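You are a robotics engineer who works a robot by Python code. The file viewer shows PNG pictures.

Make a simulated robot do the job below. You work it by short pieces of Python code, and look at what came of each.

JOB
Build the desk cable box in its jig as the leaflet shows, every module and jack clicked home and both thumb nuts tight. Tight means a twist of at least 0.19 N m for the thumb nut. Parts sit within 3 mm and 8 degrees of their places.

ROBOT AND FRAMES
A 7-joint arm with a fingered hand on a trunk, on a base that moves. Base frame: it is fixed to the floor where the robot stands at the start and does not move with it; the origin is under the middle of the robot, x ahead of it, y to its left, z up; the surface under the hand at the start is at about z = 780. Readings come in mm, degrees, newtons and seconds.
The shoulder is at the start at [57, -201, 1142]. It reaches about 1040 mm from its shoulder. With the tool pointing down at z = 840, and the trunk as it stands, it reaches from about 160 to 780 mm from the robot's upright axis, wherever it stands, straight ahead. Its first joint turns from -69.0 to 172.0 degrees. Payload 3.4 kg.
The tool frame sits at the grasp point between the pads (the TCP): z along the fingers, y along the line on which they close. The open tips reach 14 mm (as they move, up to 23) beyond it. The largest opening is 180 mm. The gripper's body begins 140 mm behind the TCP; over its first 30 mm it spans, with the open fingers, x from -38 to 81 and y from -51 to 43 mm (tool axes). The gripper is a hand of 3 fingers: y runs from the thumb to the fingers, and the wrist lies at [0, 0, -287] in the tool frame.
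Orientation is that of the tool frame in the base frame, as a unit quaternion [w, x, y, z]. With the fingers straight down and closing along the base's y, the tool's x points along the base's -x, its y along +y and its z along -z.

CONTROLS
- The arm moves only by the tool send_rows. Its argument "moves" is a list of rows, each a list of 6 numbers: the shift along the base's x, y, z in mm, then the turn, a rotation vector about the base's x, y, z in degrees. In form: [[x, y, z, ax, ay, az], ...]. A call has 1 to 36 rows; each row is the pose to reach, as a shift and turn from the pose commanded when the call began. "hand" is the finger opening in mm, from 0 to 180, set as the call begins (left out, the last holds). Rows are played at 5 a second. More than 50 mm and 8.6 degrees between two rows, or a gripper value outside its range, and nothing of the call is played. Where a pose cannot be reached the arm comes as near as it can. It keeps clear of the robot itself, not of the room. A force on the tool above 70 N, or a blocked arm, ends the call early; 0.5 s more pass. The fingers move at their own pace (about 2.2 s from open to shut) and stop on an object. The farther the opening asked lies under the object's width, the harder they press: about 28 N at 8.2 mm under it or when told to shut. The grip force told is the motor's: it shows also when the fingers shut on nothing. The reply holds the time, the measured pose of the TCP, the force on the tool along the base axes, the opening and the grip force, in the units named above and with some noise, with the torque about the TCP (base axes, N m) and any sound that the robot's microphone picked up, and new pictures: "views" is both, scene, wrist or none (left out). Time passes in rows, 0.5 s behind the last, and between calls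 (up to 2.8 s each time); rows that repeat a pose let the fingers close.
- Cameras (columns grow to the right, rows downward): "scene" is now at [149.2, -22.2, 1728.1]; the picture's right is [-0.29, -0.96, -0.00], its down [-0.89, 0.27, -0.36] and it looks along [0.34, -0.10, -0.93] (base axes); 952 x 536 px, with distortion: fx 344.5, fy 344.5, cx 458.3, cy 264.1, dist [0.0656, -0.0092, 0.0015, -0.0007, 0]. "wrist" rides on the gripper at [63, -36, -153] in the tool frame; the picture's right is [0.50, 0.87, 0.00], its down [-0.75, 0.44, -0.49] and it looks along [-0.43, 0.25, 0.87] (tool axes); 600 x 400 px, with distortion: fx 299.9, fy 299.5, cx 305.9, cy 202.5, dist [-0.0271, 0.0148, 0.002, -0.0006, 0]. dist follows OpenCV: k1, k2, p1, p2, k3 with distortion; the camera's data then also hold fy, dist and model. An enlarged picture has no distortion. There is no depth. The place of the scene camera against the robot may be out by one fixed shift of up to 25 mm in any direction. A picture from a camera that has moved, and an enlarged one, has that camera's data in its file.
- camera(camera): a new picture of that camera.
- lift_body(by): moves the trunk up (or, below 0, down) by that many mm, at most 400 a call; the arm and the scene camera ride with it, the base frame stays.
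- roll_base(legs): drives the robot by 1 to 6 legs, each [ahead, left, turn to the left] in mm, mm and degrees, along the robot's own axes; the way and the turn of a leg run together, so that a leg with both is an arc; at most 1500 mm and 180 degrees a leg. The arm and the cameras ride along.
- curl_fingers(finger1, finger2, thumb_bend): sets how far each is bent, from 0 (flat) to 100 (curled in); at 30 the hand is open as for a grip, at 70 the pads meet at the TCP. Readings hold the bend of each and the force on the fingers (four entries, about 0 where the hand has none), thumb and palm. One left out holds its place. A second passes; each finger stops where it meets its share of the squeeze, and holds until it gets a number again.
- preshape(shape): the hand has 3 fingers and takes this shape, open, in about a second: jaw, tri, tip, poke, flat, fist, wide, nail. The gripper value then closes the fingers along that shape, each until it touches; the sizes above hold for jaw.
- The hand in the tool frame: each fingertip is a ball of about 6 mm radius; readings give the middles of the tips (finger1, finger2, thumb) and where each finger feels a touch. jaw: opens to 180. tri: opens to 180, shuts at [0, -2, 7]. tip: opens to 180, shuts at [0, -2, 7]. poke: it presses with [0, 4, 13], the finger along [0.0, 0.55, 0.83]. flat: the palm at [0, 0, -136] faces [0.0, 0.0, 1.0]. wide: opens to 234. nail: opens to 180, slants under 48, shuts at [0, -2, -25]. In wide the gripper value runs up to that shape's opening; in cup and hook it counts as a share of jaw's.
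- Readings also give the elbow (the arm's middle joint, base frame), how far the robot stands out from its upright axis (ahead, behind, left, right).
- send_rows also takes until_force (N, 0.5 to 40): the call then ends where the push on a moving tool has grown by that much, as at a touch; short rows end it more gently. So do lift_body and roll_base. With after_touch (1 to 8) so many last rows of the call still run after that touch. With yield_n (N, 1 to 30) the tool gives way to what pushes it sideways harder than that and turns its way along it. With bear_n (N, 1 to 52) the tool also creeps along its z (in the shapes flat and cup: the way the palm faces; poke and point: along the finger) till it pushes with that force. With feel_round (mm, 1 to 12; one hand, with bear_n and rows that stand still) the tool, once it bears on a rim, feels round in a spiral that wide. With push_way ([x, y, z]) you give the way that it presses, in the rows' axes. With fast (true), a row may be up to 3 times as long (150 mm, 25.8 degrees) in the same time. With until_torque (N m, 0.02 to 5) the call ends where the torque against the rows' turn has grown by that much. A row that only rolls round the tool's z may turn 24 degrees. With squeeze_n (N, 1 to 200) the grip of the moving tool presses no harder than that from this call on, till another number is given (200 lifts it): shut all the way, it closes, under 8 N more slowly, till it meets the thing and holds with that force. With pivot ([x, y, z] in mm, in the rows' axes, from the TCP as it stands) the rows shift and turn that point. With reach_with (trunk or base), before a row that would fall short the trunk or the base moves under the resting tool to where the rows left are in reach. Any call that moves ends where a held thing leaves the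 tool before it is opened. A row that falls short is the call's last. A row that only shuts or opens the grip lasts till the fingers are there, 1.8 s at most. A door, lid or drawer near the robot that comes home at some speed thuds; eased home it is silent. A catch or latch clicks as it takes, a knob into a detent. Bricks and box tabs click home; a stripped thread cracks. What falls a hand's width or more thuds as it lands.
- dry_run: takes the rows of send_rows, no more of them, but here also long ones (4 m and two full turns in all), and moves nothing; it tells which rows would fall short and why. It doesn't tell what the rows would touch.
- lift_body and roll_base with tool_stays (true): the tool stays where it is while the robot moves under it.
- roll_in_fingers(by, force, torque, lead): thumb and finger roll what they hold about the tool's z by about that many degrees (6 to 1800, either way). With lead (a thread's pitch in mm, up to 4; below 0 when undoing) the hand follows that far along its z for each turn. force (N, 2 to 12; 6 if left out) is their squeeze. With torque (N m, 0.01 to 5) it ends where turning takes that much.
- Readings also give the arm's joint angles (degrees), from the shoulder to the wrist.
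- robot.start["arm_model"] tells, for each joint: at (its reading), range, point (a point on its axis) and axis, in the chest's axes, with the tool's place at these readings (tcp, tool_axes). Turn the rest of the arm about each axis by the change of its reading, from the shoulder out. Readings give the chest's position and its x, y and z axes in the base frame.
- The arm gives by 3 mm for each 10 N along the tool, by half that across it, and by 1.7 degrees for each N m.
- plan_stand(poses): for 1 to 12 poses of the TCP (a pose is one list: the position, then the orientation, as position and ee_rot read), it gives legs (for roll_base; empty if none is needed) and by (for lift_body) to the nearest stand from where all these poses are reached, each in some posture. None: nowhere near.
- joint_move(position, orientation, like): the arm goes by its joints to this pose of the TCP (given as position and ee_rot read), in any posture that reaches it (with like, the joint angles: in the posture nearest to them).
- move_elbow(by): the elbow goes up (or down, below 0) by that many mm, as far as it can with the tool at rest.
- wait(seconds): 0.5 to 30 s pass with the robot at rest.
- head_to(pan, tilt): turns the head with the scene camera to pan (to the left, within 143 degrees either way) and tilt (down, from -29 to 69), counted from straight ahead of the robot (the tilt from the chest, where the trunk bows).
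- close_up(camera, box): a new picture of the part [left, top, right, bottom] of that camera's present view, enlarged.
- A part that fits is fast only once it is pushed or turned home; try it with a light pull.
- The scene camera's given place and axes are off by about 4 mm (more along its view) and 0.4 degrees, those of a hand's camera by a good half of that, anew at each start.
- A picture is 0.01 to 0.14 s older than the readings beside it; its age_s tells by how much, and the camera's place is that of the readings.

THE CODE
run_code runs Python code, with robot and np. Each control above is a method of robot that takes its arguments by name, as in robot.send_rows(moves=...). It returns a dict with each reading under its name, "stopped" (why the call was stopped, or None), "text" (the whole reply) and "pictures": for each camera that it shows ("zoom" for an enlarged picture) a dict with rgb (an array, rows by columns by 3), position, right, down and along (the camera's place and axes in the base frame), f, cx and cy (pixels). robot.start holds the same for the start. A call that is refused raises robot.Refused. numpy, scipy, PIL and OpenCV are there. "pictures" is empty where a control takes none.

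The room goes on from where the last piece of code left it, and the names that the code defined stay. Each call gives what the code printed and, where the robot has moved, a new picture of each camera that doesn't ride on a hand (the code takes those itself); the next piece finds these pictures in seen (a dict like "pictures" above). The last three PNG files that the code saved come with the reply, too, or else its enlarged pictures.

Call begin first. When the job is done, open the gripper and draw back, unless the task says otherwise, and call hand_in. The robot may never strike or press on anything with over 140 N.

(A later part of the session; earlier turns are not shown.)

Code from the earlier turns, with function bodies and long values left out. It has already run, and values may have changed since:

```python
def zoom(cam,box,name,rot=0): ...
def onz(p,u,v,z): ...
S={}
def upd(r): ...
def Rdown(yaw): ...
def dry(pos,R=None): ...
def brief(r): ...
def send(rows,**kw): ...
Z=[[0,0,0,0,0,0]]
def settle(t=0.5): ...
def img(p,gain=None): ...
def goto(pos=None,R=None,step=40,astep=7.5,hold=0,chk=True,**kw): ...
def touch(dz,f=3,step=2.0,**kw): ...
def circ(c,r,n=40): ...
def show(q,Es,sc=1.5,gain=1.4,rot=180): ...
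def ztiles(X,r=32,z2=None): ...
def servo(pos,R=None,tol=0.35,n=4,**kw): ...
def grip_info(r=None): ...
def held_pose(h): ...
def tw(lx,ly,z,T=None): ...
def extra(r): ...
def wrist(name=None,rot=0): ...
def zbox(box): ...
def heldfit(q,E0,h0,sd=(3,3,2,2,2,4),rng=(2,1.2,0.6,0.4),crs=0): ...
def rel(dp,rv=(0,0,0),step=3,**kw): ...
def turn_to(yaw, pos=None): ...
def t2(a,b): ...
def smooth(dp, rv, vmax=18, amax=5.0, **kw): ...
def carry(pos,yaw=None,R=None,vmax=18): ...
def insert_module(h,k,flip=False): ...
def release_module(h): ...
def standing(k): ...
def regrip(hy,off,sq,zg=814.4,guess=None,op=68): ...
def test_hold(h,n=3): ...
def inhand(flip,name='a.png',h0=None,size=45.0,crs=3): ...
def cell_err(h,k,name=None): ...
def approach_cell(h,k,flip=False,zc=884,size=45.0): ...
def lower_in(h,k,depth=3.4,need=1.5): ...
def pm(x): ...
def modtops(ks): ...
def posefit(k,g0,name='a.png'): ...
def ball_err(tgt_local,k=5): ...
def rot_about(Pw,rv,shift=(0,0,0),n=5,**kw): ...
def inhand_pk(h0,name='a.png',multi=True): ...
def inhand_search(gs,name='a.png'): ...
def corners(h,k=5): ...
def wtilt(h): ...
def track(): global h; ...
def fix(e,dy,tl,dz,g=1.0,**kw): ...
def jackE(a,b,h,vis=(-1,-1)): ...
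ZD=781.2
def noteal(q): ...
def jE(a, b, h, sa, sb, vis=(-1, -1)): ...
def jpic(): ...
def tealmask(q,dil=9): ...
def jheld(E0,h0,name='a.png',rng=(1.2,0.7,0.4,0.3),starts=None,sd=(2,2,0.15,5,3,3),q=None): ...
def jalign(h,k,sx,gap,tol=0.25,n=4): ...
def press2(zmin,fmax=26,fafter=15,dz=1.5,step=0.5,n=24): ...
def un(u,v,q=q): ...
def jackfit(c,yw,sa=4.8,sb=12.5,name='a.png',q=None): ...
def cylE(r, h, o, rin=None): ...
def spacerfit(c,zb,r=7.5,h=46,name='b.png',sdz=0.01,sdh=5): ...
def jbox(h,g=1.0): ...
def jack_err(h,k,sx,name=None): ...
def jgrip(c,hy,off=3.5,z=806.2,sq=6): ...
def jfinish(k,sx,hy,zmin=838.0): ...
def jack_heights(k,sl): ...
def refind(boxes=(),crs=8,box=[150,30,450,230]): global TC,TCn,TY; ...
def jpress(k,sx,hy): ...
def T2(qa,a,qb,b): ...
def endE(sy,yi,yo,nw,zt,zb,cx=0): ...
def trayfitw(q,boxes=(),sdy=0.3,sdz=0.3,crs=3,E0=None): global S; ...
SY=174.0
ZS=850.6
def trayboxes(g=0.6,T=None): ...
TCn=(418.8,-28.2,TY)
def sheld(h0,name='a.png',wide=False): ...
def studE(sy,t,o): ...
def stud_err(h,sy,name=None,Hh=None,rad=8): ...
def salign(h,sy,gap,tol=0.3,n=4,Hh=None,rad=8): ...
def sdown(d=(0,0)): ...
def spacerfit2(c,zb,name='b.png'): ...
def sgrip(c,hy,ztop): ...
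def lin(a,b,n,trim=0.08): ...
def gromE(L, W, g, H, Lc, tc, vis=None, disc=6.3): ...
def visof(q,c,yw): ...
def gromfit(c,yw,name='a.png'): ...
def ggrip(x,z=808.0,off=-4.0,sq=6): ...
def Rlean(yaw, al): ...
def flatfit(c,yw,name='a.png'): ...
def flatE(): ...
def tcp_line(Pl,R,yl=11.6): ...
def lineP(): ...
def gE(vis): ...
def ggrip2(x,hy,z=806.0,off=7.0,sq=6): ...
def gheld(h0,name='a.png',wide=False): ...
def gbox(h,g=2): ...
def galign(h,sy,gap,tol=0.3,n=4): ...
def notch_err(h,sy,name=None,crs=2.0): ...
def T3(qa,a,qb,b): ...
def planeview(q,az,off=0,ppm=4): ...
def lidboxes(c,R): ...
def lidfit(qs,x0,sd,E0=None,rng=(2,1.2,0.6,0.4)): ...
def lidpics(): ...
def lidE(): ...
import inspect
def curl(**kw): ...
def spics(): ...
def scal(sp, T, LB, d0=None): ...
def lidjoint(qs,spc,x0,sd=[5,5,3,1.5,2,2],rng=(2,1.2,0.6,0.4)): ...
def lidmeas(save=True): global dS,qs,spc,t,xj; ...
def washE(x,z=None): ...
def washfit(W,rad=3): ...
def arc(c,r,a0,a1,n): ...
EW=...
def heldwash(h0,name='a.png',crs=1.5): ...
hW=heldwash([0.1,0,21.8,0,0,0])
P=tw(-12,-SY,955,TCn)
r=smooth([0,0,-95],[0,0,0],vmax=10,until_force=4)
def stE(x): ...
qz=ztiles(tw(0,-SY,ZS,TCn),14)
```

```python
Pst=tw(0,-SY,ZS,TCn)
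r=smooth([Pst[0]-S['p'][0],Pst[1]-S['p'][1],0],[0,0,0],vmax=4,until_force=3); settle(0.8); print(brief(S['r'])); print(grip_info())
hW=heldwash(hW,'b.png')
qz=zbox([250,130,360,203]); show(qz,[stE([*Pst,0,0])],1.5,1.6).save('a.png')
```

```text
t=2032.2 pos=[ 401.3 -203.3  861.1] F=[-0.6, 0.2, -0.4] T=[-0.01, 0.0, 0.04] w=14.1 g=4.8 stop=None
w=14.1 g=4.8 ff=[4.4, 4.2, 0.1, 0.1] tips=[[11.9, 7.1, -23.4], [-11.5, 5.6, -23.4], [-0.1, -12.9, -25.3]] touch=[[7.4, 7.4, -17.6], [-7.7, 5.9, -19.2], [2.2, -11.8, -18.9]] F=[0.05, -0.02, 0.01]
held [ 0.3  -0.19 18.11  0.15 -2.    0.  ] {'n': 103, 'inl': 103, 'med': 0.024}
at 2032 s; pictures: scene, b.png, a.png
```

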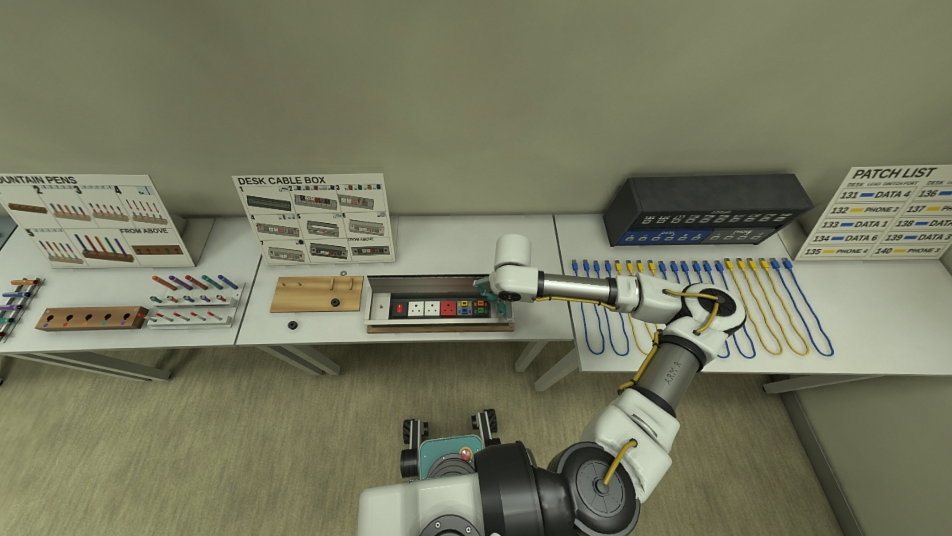

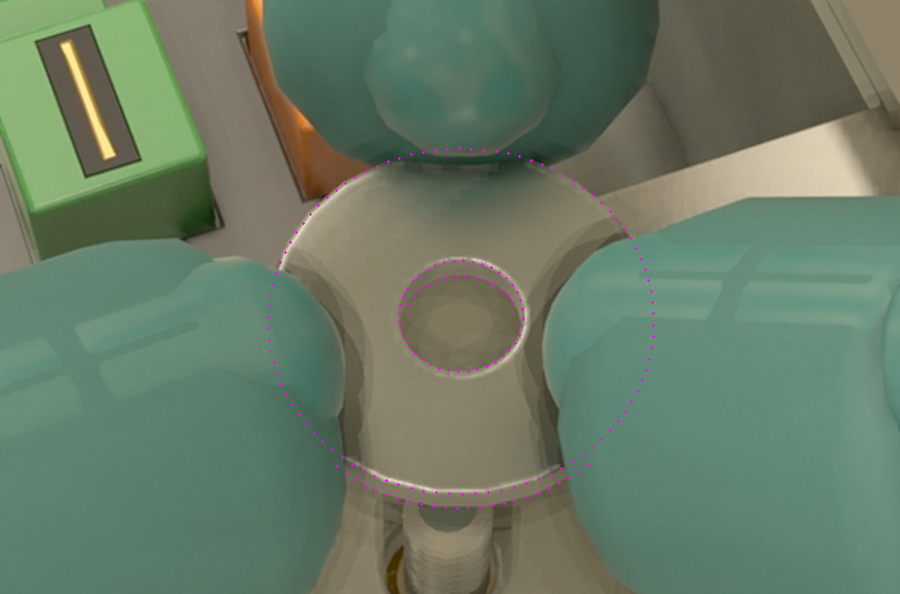

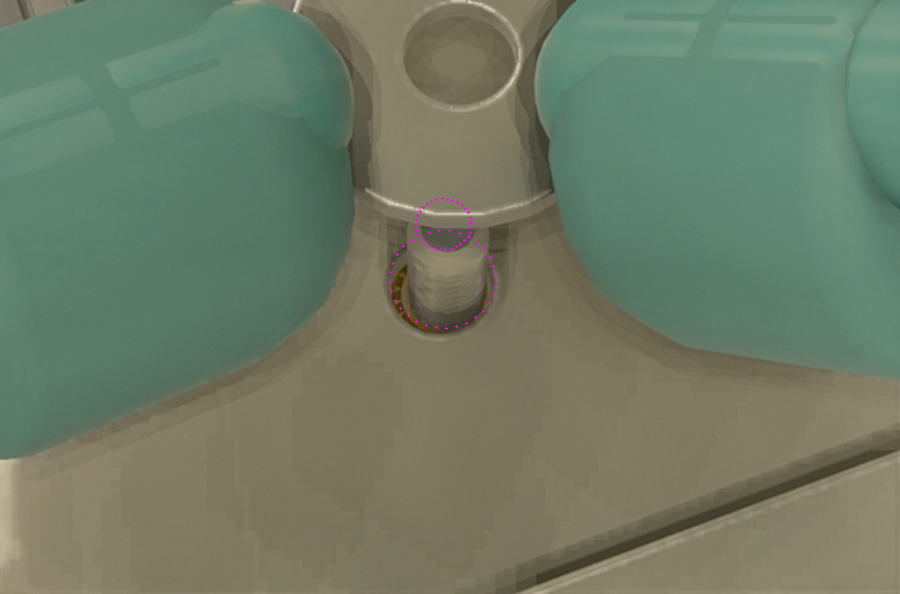

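```python
c,Rr=held_pose(hW); d=np.r_[Pst[:2]-c[:2],ZS+2+3-c[2]]
r=smooth(d,[0,0,0],vmax=4,until_force=2.5); settle(0.8); print(brief(S['r'])); print(grip_info())
hW=heldwash(hW,'b.png'); c,Rr=held_pose(hW); print(c,Pst-c)
qz=zbox([255,165,355,232]); show(qz,[stE([*Pst,0,0])],1.5,1.6).save('a.png')
```

```text
t=2035.4 pos=[ 400.6 -200.4  837. ] F=[-0.6, 0.4, 0.4] T=[-0.01, 0.0, 0.02] w=14.0 g=4.8 stop=None
w=14.0 g=4.8 ff=[4.9, 4.1, 0.0, 0.0] tips=[[11.9, 7.1, -23.4], [-11.5, 5.6, -23.4], [-0.1, -12.9, -25.3]] touch=[[8.2, 7.2, -17.9], [-8.0, 5.9, -19.1], [1.9, -12.3, -17.5]] F=[0.08, -0.3, -0.16]
held [ 0.25 -0.35 18.08  0.31 -2.13  0.  ] {'n': 104, 'inl': 104, 'med': 0.02}
[ 401.42 -200.24  854.88] [-0.12 -1.08 -4.28]
at 2035 s; pictures: scene, b.png, a.png
```

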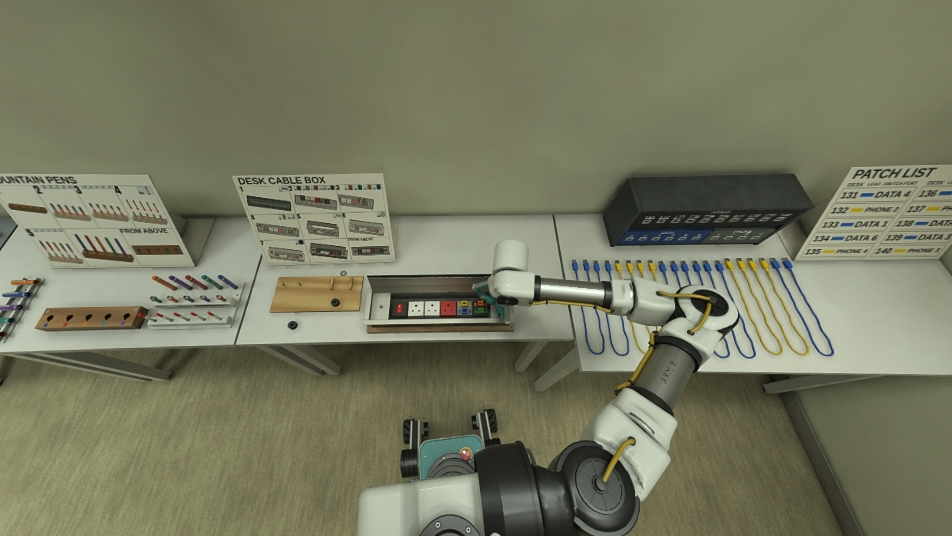

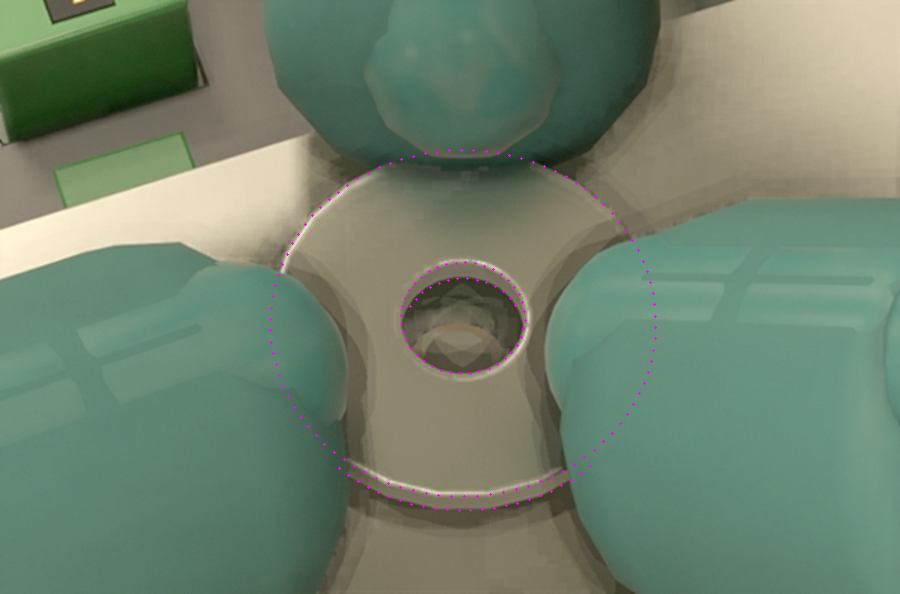

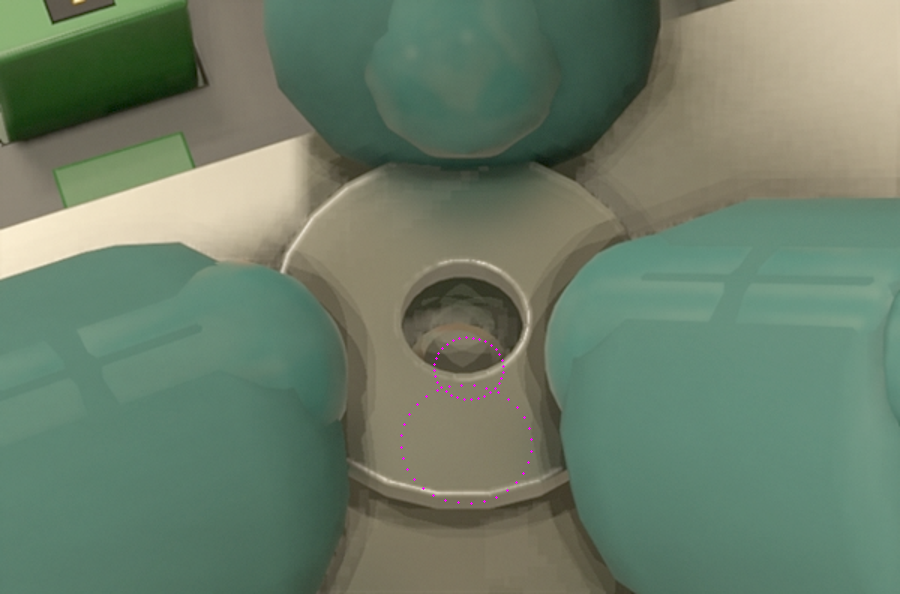

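```python
r=rel([-0.3,-0.8,-1],step=1,until_force=2); settle(0.7); hW=heldwash(hW,'b.png'); c,Rr=held_pose(hW); print(c,Pst-c)
r=touch(-7,1.5,0.7); settle(0.7); print(brief(S['r'])); print(grip_info())
qz=zbox([255,165,355,232]); show(qz,[stE([*Pst,0,0])],1.5,1.6).save('a.png')
```

```text
held [ 0.15 -0.38 18.05  0.29 -1.76  0.  ] {'n': 102, 'inl': 102, 'med': 0.02}
[ 402.07 -201.93  853.05] [-0.77  0.61 -2.45]
  ! stopped in row 10: the force on the tool changed by as much as was asked; the commanded pose now lies on the row's line, as far along as the tool got
t=2040.0 pos=[ 401.5 -200.8  831.4] F=[0.7, -1.2, -0.1] T=[0.0, 0.03, 0.01] w=14.0 g=4.9 stop=None
w=14.0 g=4.9 ff=[5.7, 4.8, 0.1, 0.0] tips=[[13.1, 6.5, -25.1], [-11.5, 5.6, -23.4], [-0.1, -12.9, -25.3]] touch=[[14.6, 5.6, -20.8], [-7.8, 6.8, -18.2], [1.5, -11.3, -17.9]] F=[0.33, 0.0, 0.37]
at 2040 s; pictures: scene, b.png, a.png
```

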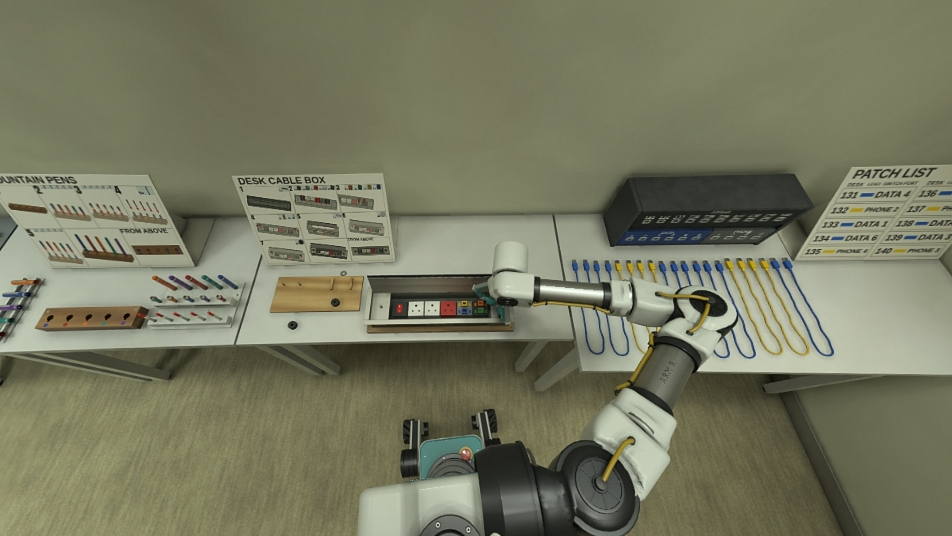

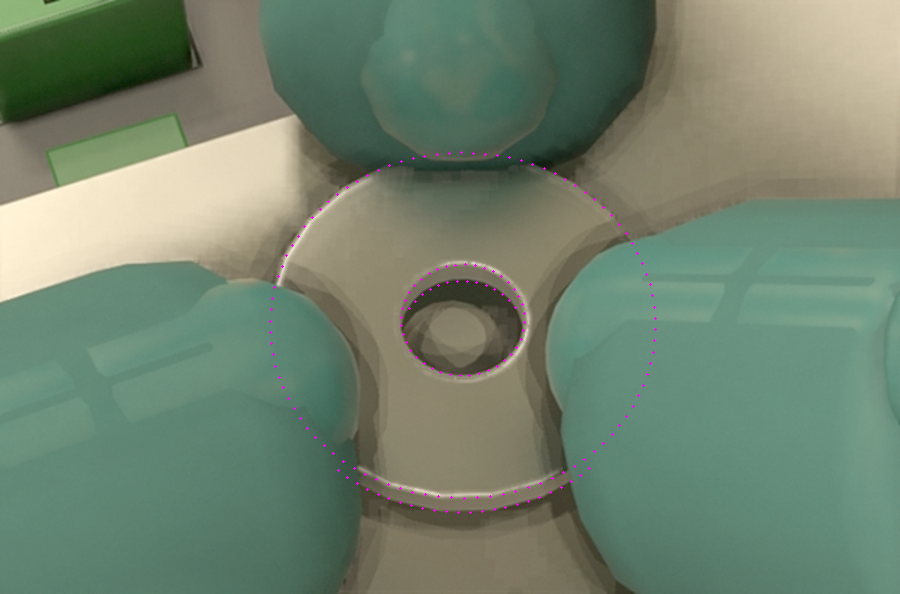

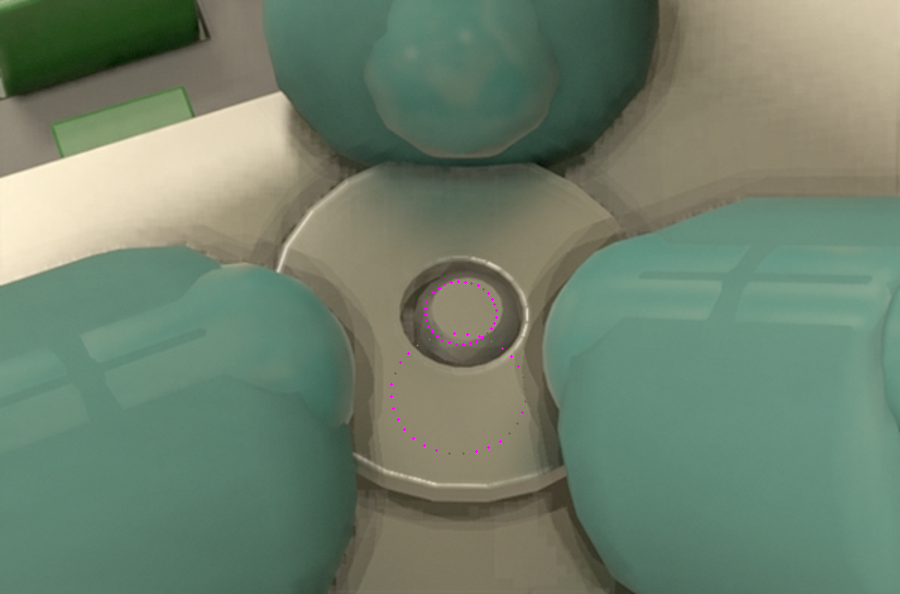

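```python
r=touch(-5,3,0.7); settle(0.7); print(brief(S['r'])); print(grip_info(),S['r']['finger forces'])
qz=zbox([255,165,355,232]); show(qz,[stE([*Pst,0,0])],1.5,1.6).save('a.png'); w2=wrist('w.png',180)
```

```text
! stopped in row 5: the force on the tool changed by as much as was asked; the commanded pose now lies on the row's line, as far along as the tool got
t=2042.2 pos=[ 401.4 -200.8  831.8] F=[1.0, -0.5, 1.6] T=[0.06, 0.09, 0.04] w=13.5 g=4.6 stop=None
w=13.5 g=4.6 ff=[6.5, 6.0, 0.0, 0.0] tips=[[12.2, 6.5, -24.2], [-12.7, 5.1, -23.8], [-0.1, -12.9, -25.3]] touch=[[17.8, 7.6, -19.9], [-9.3, 6.1, -19.9], [2.1, -11.5, -18.9]] F=[0.2, -0.76, 1.34] [6.5, 6.0, 0.0, 0.0, 4.4, 0.0]
at 2042 s; pictures: scene, a.png, w.png
```

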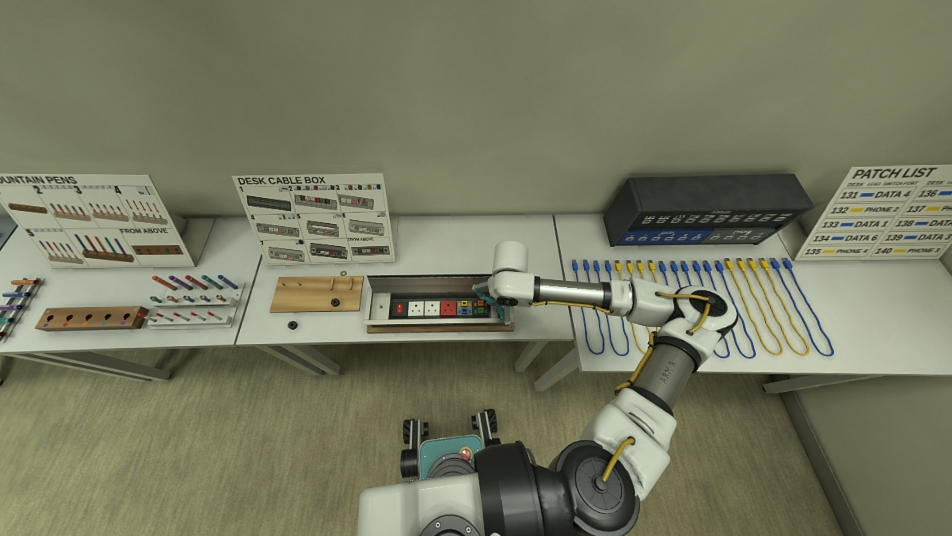

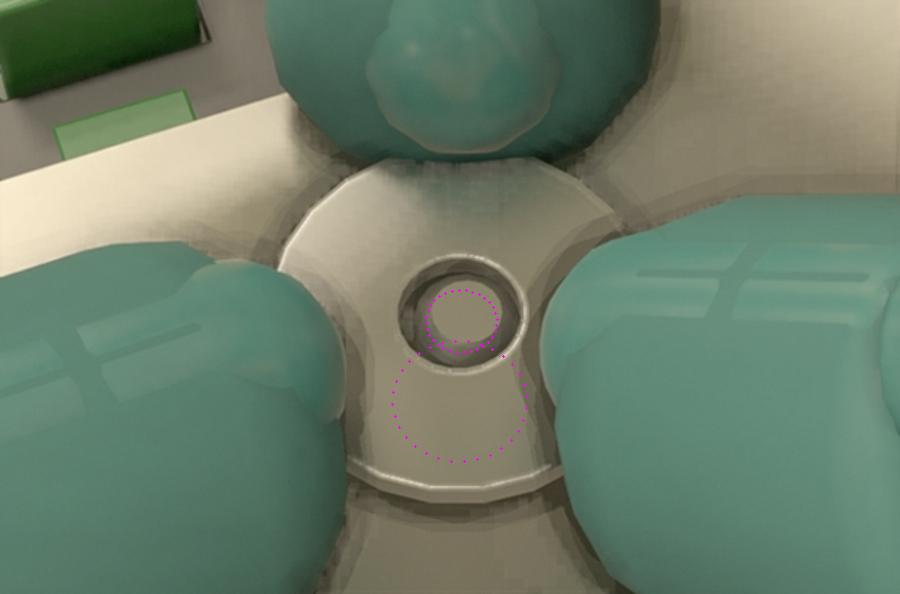

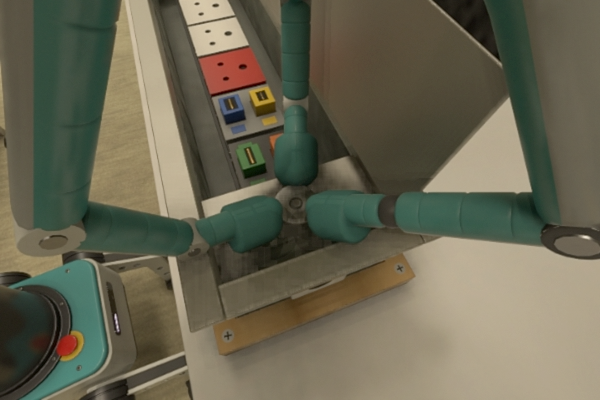

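```python
r=send(Z*5,hand=22); extra(r); print(brief(r)); print(grip_info(r))
qz=zbox([255,165,355,232]); show(qz,[stE([*Pst,0,0])],1.5,1.6).save('a.png')
r=rel([0,0,12],step=3); settle(0.5); print(brief(S['r'])); print(grip_info())
qz=zbox([255,150,355,217]); show(qz,[stE([*Pst,0,0])],1.5,1.6).save('b.png')
```

```text
t=2044.0 pos=[ 401.6 -200.6  831.8] F=[0.8, 0.4, 1.9] T=[-0.05, 0.12, 0.02] w=21.6 g=0.0 stop=None
w=21.6 g=0.0 ff=[1.7, 0.1, 0.0, 0.0] tips=[[16.0, 8.7, -24.4], [-16.1, 8.5, -24.6], [-0.4, -15.4, -24.7]] touch=[[40.0, 22.9, -25.8], None, None] F=[0.82, -0.22, 1.33]
t=2045.9 pos=[ 400.2 -200.3  842.3] F=[0.0, 0.3, 0.0] T=[-0.03, 0.01, -0.01] w=22.9 g=0.1 stop=None
w=22.9 g=0.1 ff=[0.0, 0.1, 0.0, 0.1] tips=[[16.0, 8.7, -24.4], [-14.9, 9.4, -25.4], [-0.1, -16.7, -25.2]] touch=None F=[0.12, -0.17, -0.22]
at 2046 s; pictures: scene, a.png, b.png
```

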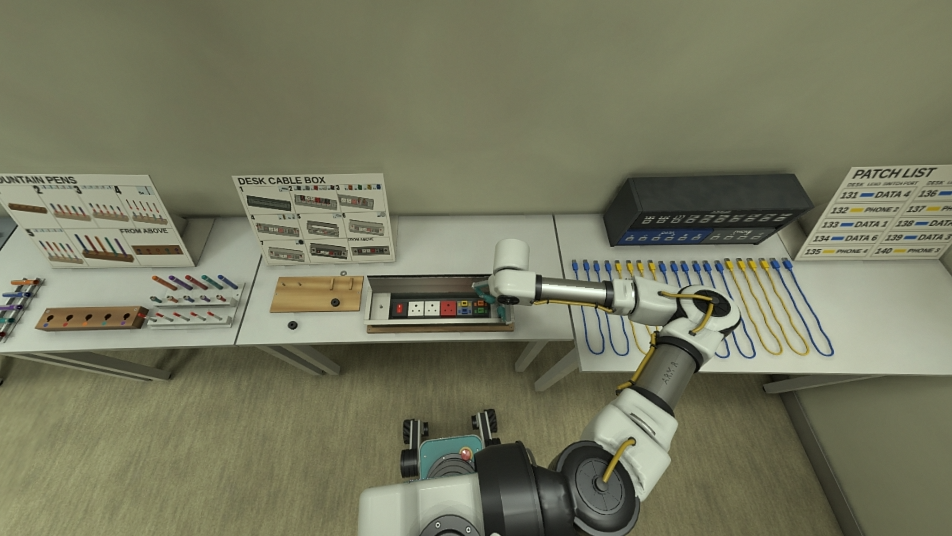

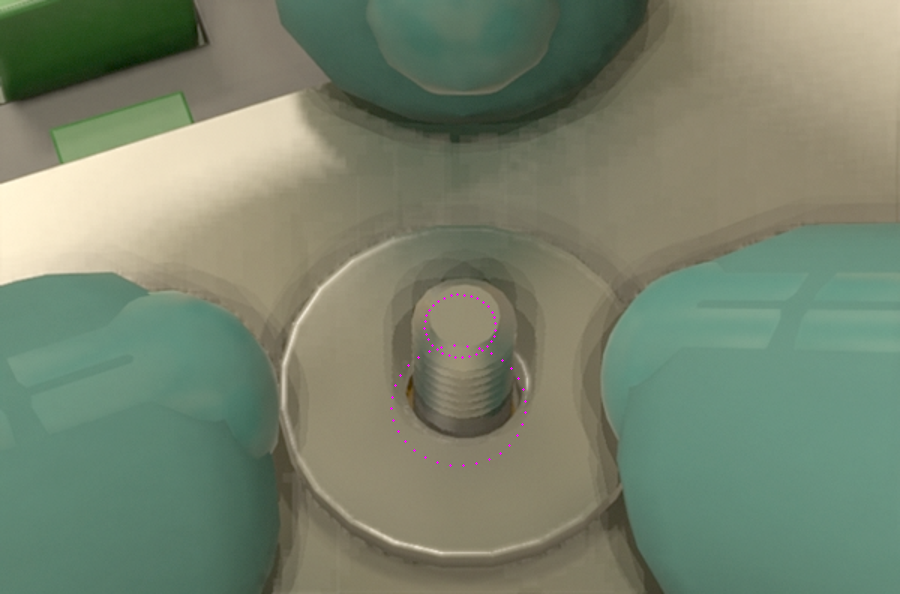

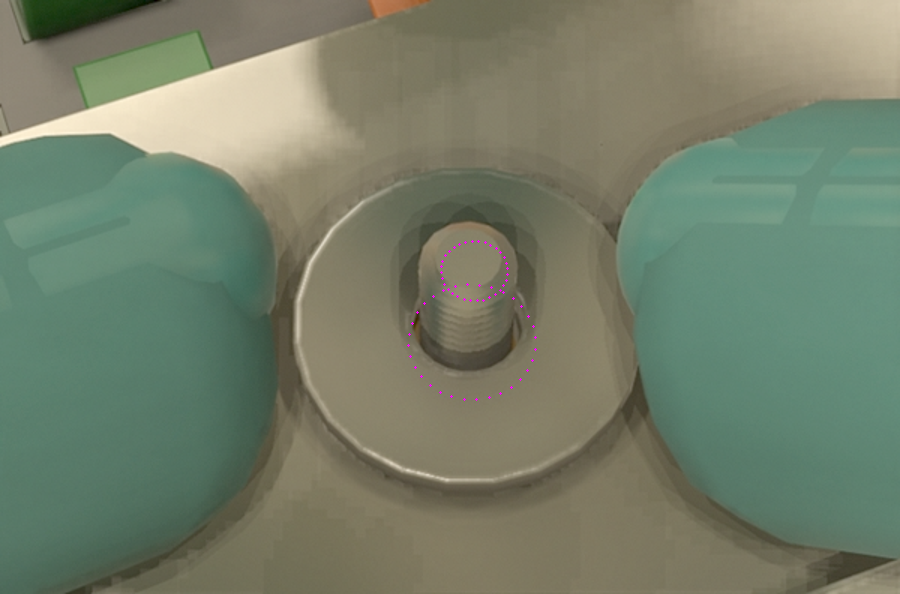

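```python
r=smooth([-10,0,40],[0,0,0],vmax=10); r=smooth([0,0,90],[0,0,0],vmax=25); print(brief(r))
r=upd(robot.roll_base(legs=[[10,160,0]])); extra(r); r=settle(1.5); print(brief(r), r['robot x, y, heading'])
S['yaw']=34.2
turn_to(-35.8,[520,250,965]); print(brief(S['r']))
r=goto([560,278,850],Rdown(-35.8),step=20,hand=32); settle(0.8); print(brief(S['r']))
w2=wrist('w.png',180)
q=zoom('scene',[330,200,480,330],'b.png')
```

```text
t=2049.8 pos=[ 391.3 -201.7  973.1] F=[0.5, 0.2, -0.1] T=[0.01, 0.0, 0.0] w=22.9 g=0.1 stop=None
t=2053.2 pos=[402.9 -20.9 976.1] F=[0.5, -0.1, 0.5] T=[-0.04, 0.01, -0.01] w=22.9 g=0.0 stop=None [-49.3, 155.0, 0.1]
t=2056.6 pos=[518.1 242.1 961.6] F=[-0.1, -0.1, 0.2] T=[-0.02, 0.02, -0.02] w=22.9 g=0.1 stop=None
t=2059.3 pos=[561.8 277.  850.6] F=[-0.6, 0.2, 0.5] T=[0.0, 0.01, 0.0] w=32.4 g=0.1 stop=None
at 2059 s; pictures: scene, w.png, b.png
```

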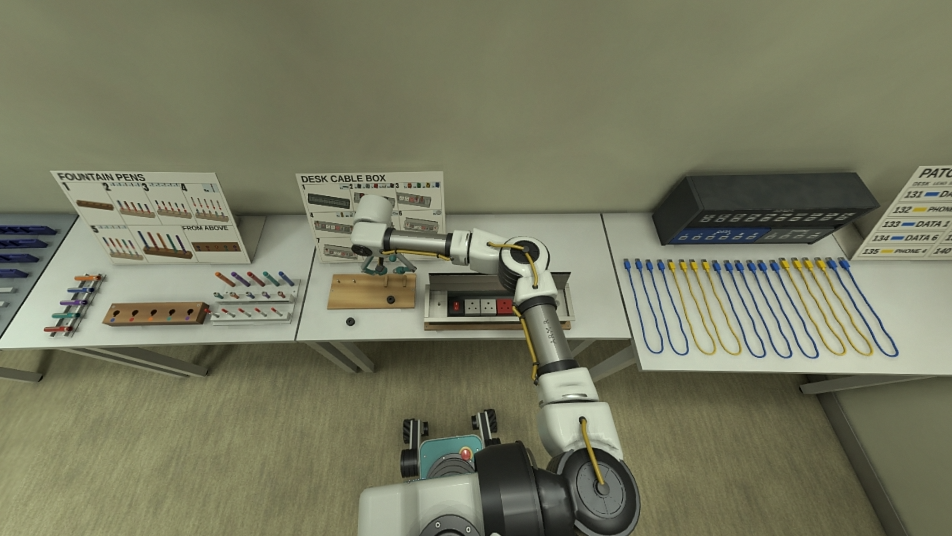

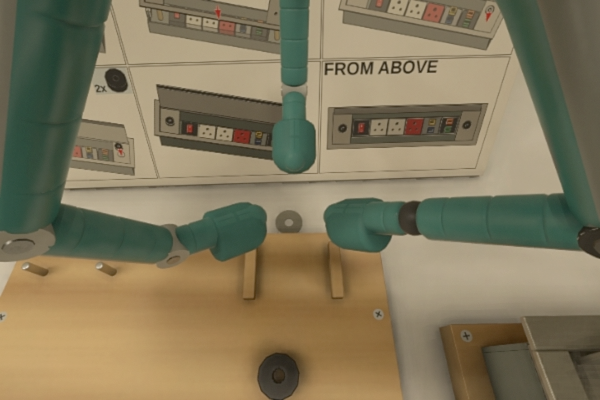

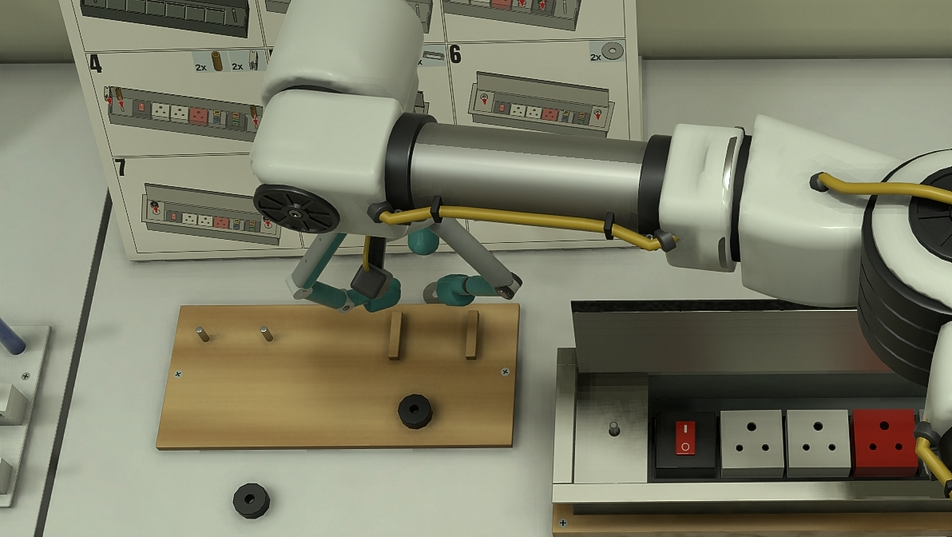

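```python
W2=onz(w2,*un(289,222,w2),ZD+2); W2,qz=washfit(W2,3); img(qz,1.4).rotate(180).save('a.png')
for nm,u,v,z in (('board far edge',289,234,789),('board corner',379,232,789),('board far L',100,240,789),('leaf bot',289,181,782),('leaf corner',479,175,782),('bar1 far',250,245,797),('bar2 far',335,243,797),('bar2 near',337,297,797),('nut',278,376,799),('jig corner',442,326,793)):
    print(nm,onz(w2,*un(u,v,w2),z))
r=goto([545,260,900],Rdown(-35.8),step=20)
r=upd(robot.preshape(shape='tip')); print(r['fingertips'],r['bend'])
r=send(Z*3,hand=30,squeeze_n=8); print(r['fingertips'],r['bend']); w3=wrist('w.png',180)
r=send(Z*3,hand=5); print(r['fingertips'],r['bend'],r['finger forces'])
turn_to(24.2,[570,270,860]); settle(0.7)
w3=wrist('b.png',180)
```

```text
washer [591.34 278.75  10.81   3.38] {'n': 57, 'inl': 51, 'med': 0.041} rel TCP [29.51  1.68] 850.317039524678
board far edge [578.04 279.3  789.  ]
board corner [571.95 211.14 789.  ]
board far L [588.65 422.2  789.  ]
leaf bot [629.77 274.02 782.  ]
leaf corner [617.18 107.93 782.  ]
bar1 far [569.41 308.16 797.  ]
bar2 far [564.16 247.45 797.  ]
bar2 near [526.85 252.8  797.  ]
nut [486.15 295.2  799.  ]
jig corner [501.84 188.33 793.  ]
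[[82.1, 46.9, 8.0], [-80.1, 47.0, 8.7], [0.2, -94.6, 7.8]] [31.0, 32.0, 30.0]
[[18.8, 11.3, 8.0], [-18.6, 11.3, 8.2], [0.0, -20.9, 7.4]] [63.0, 63.0, 64.0]
[[6.9, 4.3, 7.2], [-8.6, 3.4, 7.2], [0.1, -9.3, 8.0]] [69.0, 69.0, 69.0] [0.0, 0.0, 0.1, 0.0, 0.0, 0.0]
at 2069 s; pictures: scene, a.png, w.png, b.png
```

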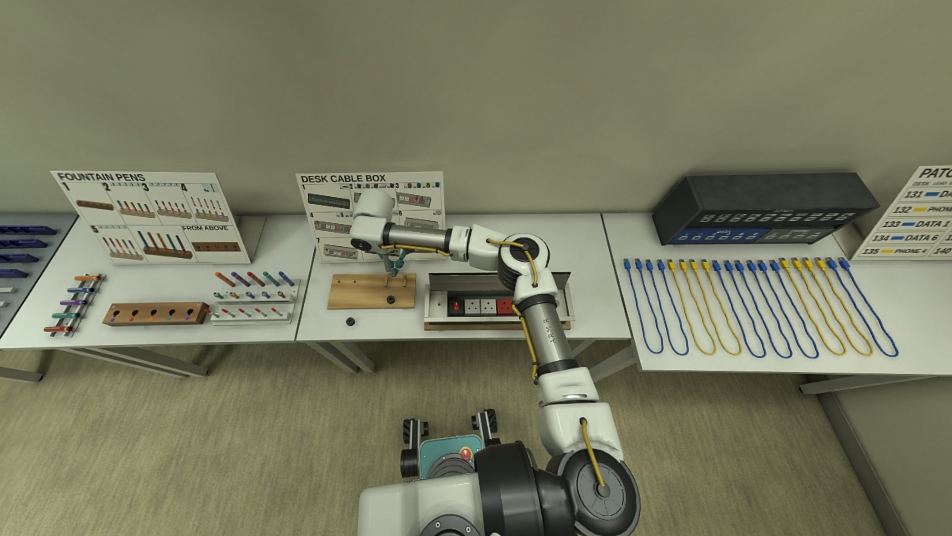

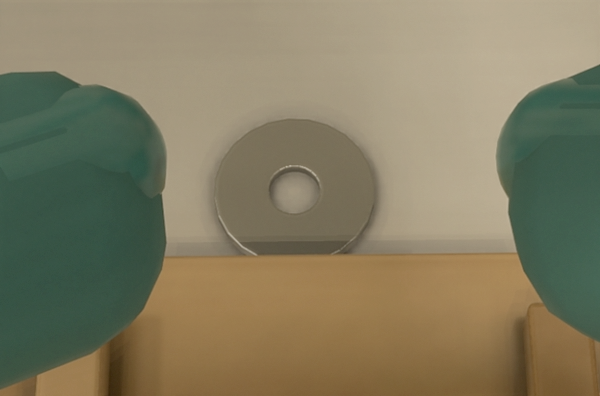

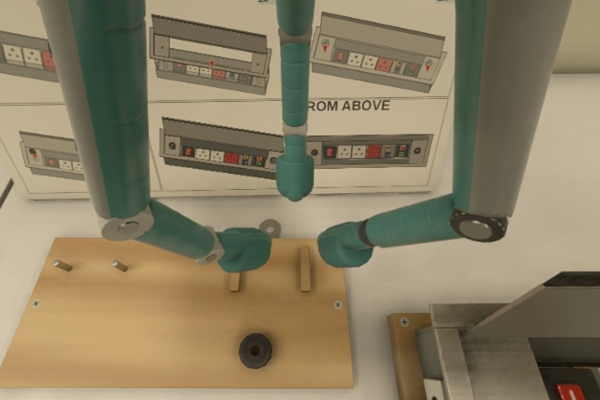

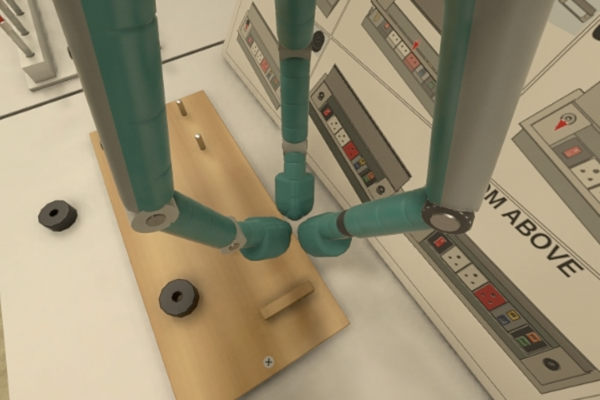

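```python
r=send(Z*2,hand=4); print(r['fingertips'])
r=goto([W2[0]+3,W2[1],815],Rdown(24.2),step=8,until_force=4); 
r=servo([W2[0]+3,W2[1],805],Rdown(24.2),tol=0.5,until_force=3); print(brief(r))
qz=ztiles(W2,25); img(qz,1.4).rotate(180).save('a.png')
r=touch(-11,3,0.8); settle(0.5); print(brief(S['r'])); print(grip_info(),S['r']['finger forces'])
qz=ztiles(W2,25); img(qz,1.4).rotate(180).save('b.png')
```

```text
[[7.9, 4.1, 7.5], [-8.6, 3.4, 7.2], [0.1, -9.3, 8.0]]
t=2078.2 pos=[594.8 278.9 804. ] F=[0.0, -0.3, 0.0] T=[-0.01, -0.01, -0.02] w=4.1 g=0.1 stop=None
  ! stopped in row 13: the force on the tool changed by as much as was asked; the commanded pose now lies on the row's line, as far along as the tool got
t=2081.9 pos=[595.9 278.5 796. ] F=[2.4, -0.5, 1.7] T=[-0.01, -0.06, -0.01] w=2.9 g=0.0 stop=None
w=2.9 g=0.0 ff=[2.9, 0.0, 0.0, 0.0] tips=[[6.1, 2.5, 7.1], [-7.2, 4.0, 7.2], [0.1, -9.3, 8.0]] touch=[[15.9, 4.0, 9.5], None, None] F=[2.24, -0.14, 2.15] [2.9, 0.0, 0.0, 0.0, 0.0, 0.0]
at 2082 s; pictures: scene, a.png, b.png
```

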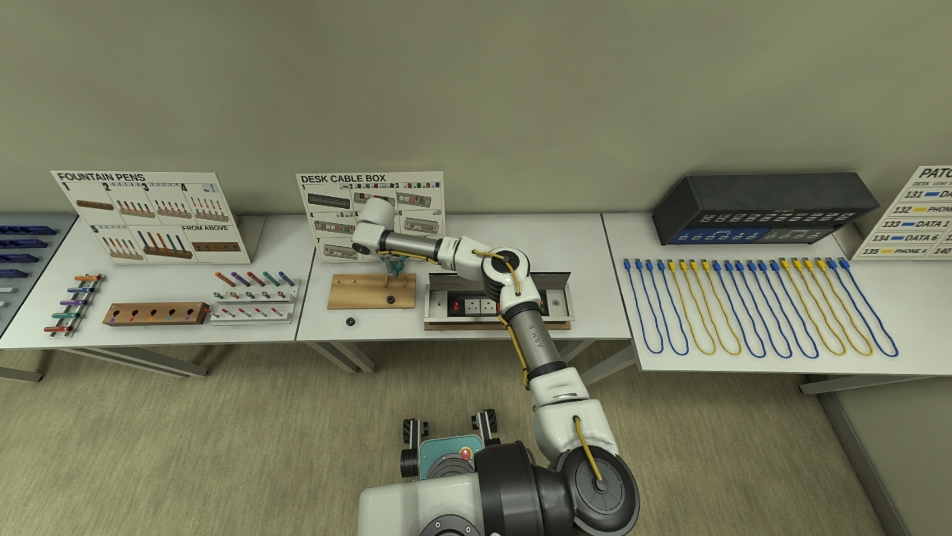

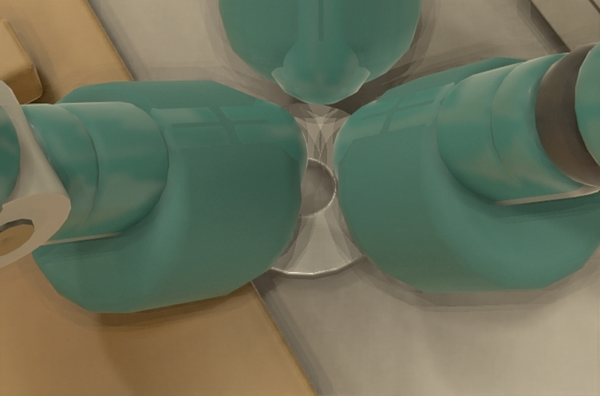

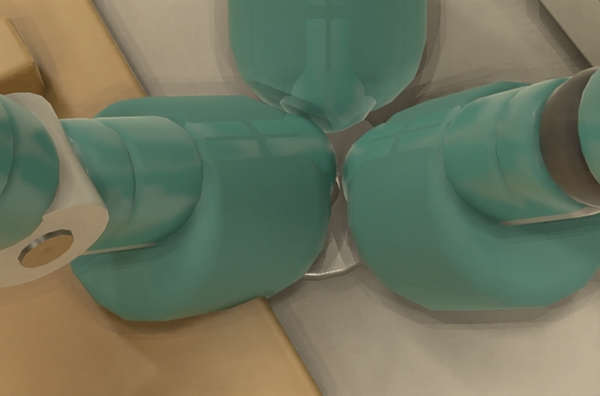

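```python
r=rel([2.0,0,0.5],step=1); r=touch(-5,2.5,0.6); settle(0.5); print(brief(S['r'])); print(grip_info(),S['r']['finger forces'])
qz=ztiles(W2,25); img(qz,1.4).rotate(180).save('b.png')
```

```text
! stopped in row 6: the force on the tool changed by as much as was asked; the commanded pose now lies on the row's line, as far along as the tool got
t=2085.0 pos=[596.  278.6 797.7] F=[2.0, -0.1, 1.8] T=[0.01, 0.02, 0.02] w=3.5 g=0.1 stop=None
w=3.5 g=0.1 ff=[2.2, 0.0, 0.0, 0.0] tips=[[8.8, 5.1, 8.2], [-7.2, 4.0, 7.2], [0.1, -9.3, 8.0]] touch=[[15.9, 5.0, 9.6], None, None] F=[1.92, -0.41, 1.7] [2.2, 0.0, 0.0, 0.0, 0.0, 0.0]
at 2085 s; pictures: scene, b.png
```

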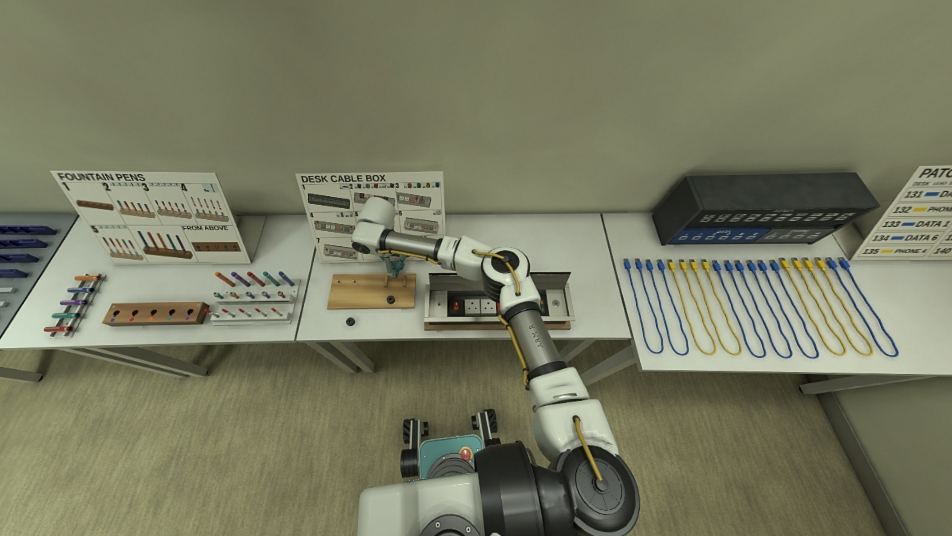

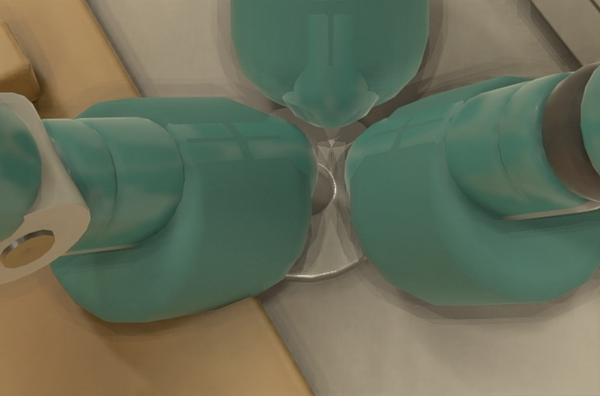

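```python
r=rel([3.0,0,1],step=1); settle(0.5); print(brief(S['r'])); r=touch(-7,2.5,0.6); settle(0.5); print(brief(S['r'])); print(grip_info(),S['r']['finger forces'])
qz=ztiles(W2,25); img(qz,1.4).rotate(180).save('b.png')
```

```text
t=2086.9 pos=[598.3 278.9 798.1] F=[0.6, 0.4, 0.2] T=[-0.01, 0.01, -0.01] w=3.7 g=0.1 stop=None
  ! stopped in row 8: the force on the tool changed by as much as was asked; the commanded pose now lies on the row's line, as far along as the tool got
t=2089.6 pos=[599.9 279.3 796.2] F=[0.1, 0.0, 1.2] T=[0.0, 0.01, 0.01] w=3.4 g=0.1 stop=None
w=3.4 g=0.1 ff=[1.7, 0.1, 0.0, 0.0] tips=[[6.9, 4.2, 6.8], [-7.2, 4.0, 7.2], [0.1, -9.3, 8.0]] touch=[[4.4, 7.3, 15.4], None, None] F=[-0.4, -0.02, 2.01] [1.7, 0.1, 0.0, 0.0, 0.0, 0.0]
at 2090 s; pictures: scene, b.png
```

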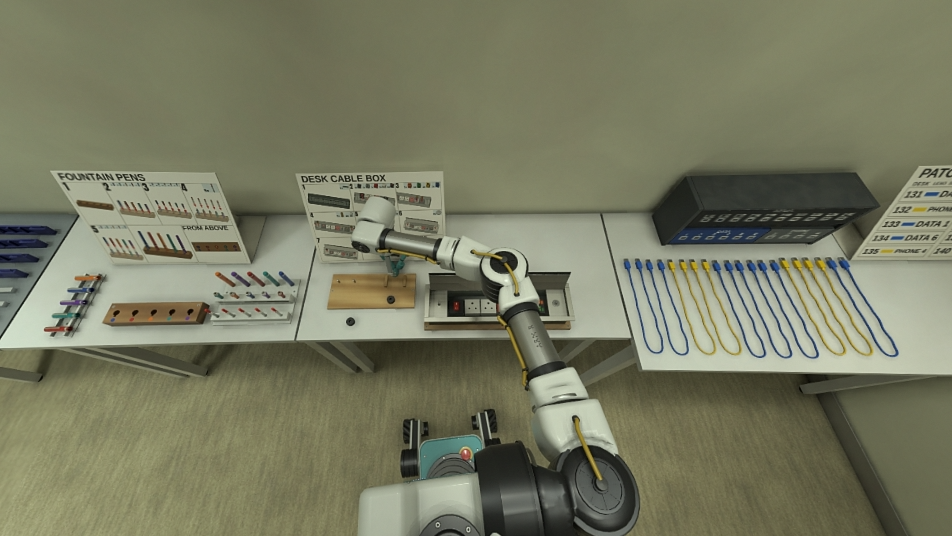

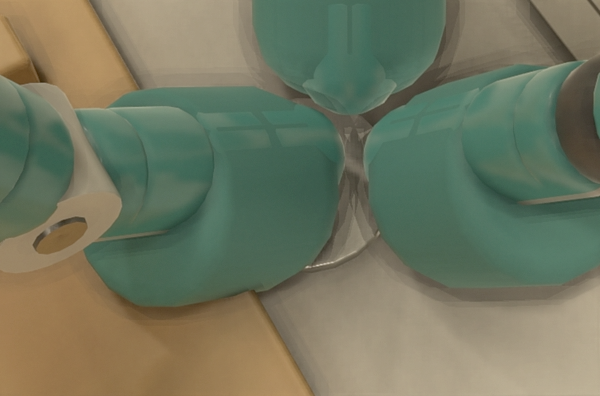

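```python
rows=[[6*a,-10*max(0,a-0.4)/0.6,0,0,0,0] for a in np.linspace(0.1,1,10)]
r=send(Z*2+rows,bear_n=2.5); extra(r); print(brief(r)); print(grip_info(r),r['finger forces'])
qz=ztiles(W2+[6,-10,0],25); img(qz,1.4).rotate(180).save('a.png')
r=rel([0,0,22],step=4); r=send(Z*2,hand=22); settle(0.6)
W2n,qz=washfit(W2+[4,-7,0],9); img(qz,1.4).rotate(180).save('b.png')
```

```text
t=2092.4 pos=[605.  268.8 795.9] F=[-0.9, 0.0, 1.5] T=[0.01, 0.01, -0.02] w=3.7 g=0.0 stop=None
w=3.7 g=0.0 ff=[1.7, 0.1, 0.0, 0.1] tips=[[8.3, 4.4, 7.6], [-7.2, 4.0, 7.2], [0.1, -9.3, 8.0]] touch=[[5.7, 6.4, 14.4], None, None] F=[-0.9, 0.0, 1.5] [1.7, 0.1, 0.0, 0.1, 0.0, 0.1]
washer [596.93 267.17  10.66   3.52] {'n': 58, 'inl': 58, 'med': 0.02} rel TCP [-8.18 -2.38] 815.5759110322288
at 2096 s; pictures: scene, a.png, b.png
```

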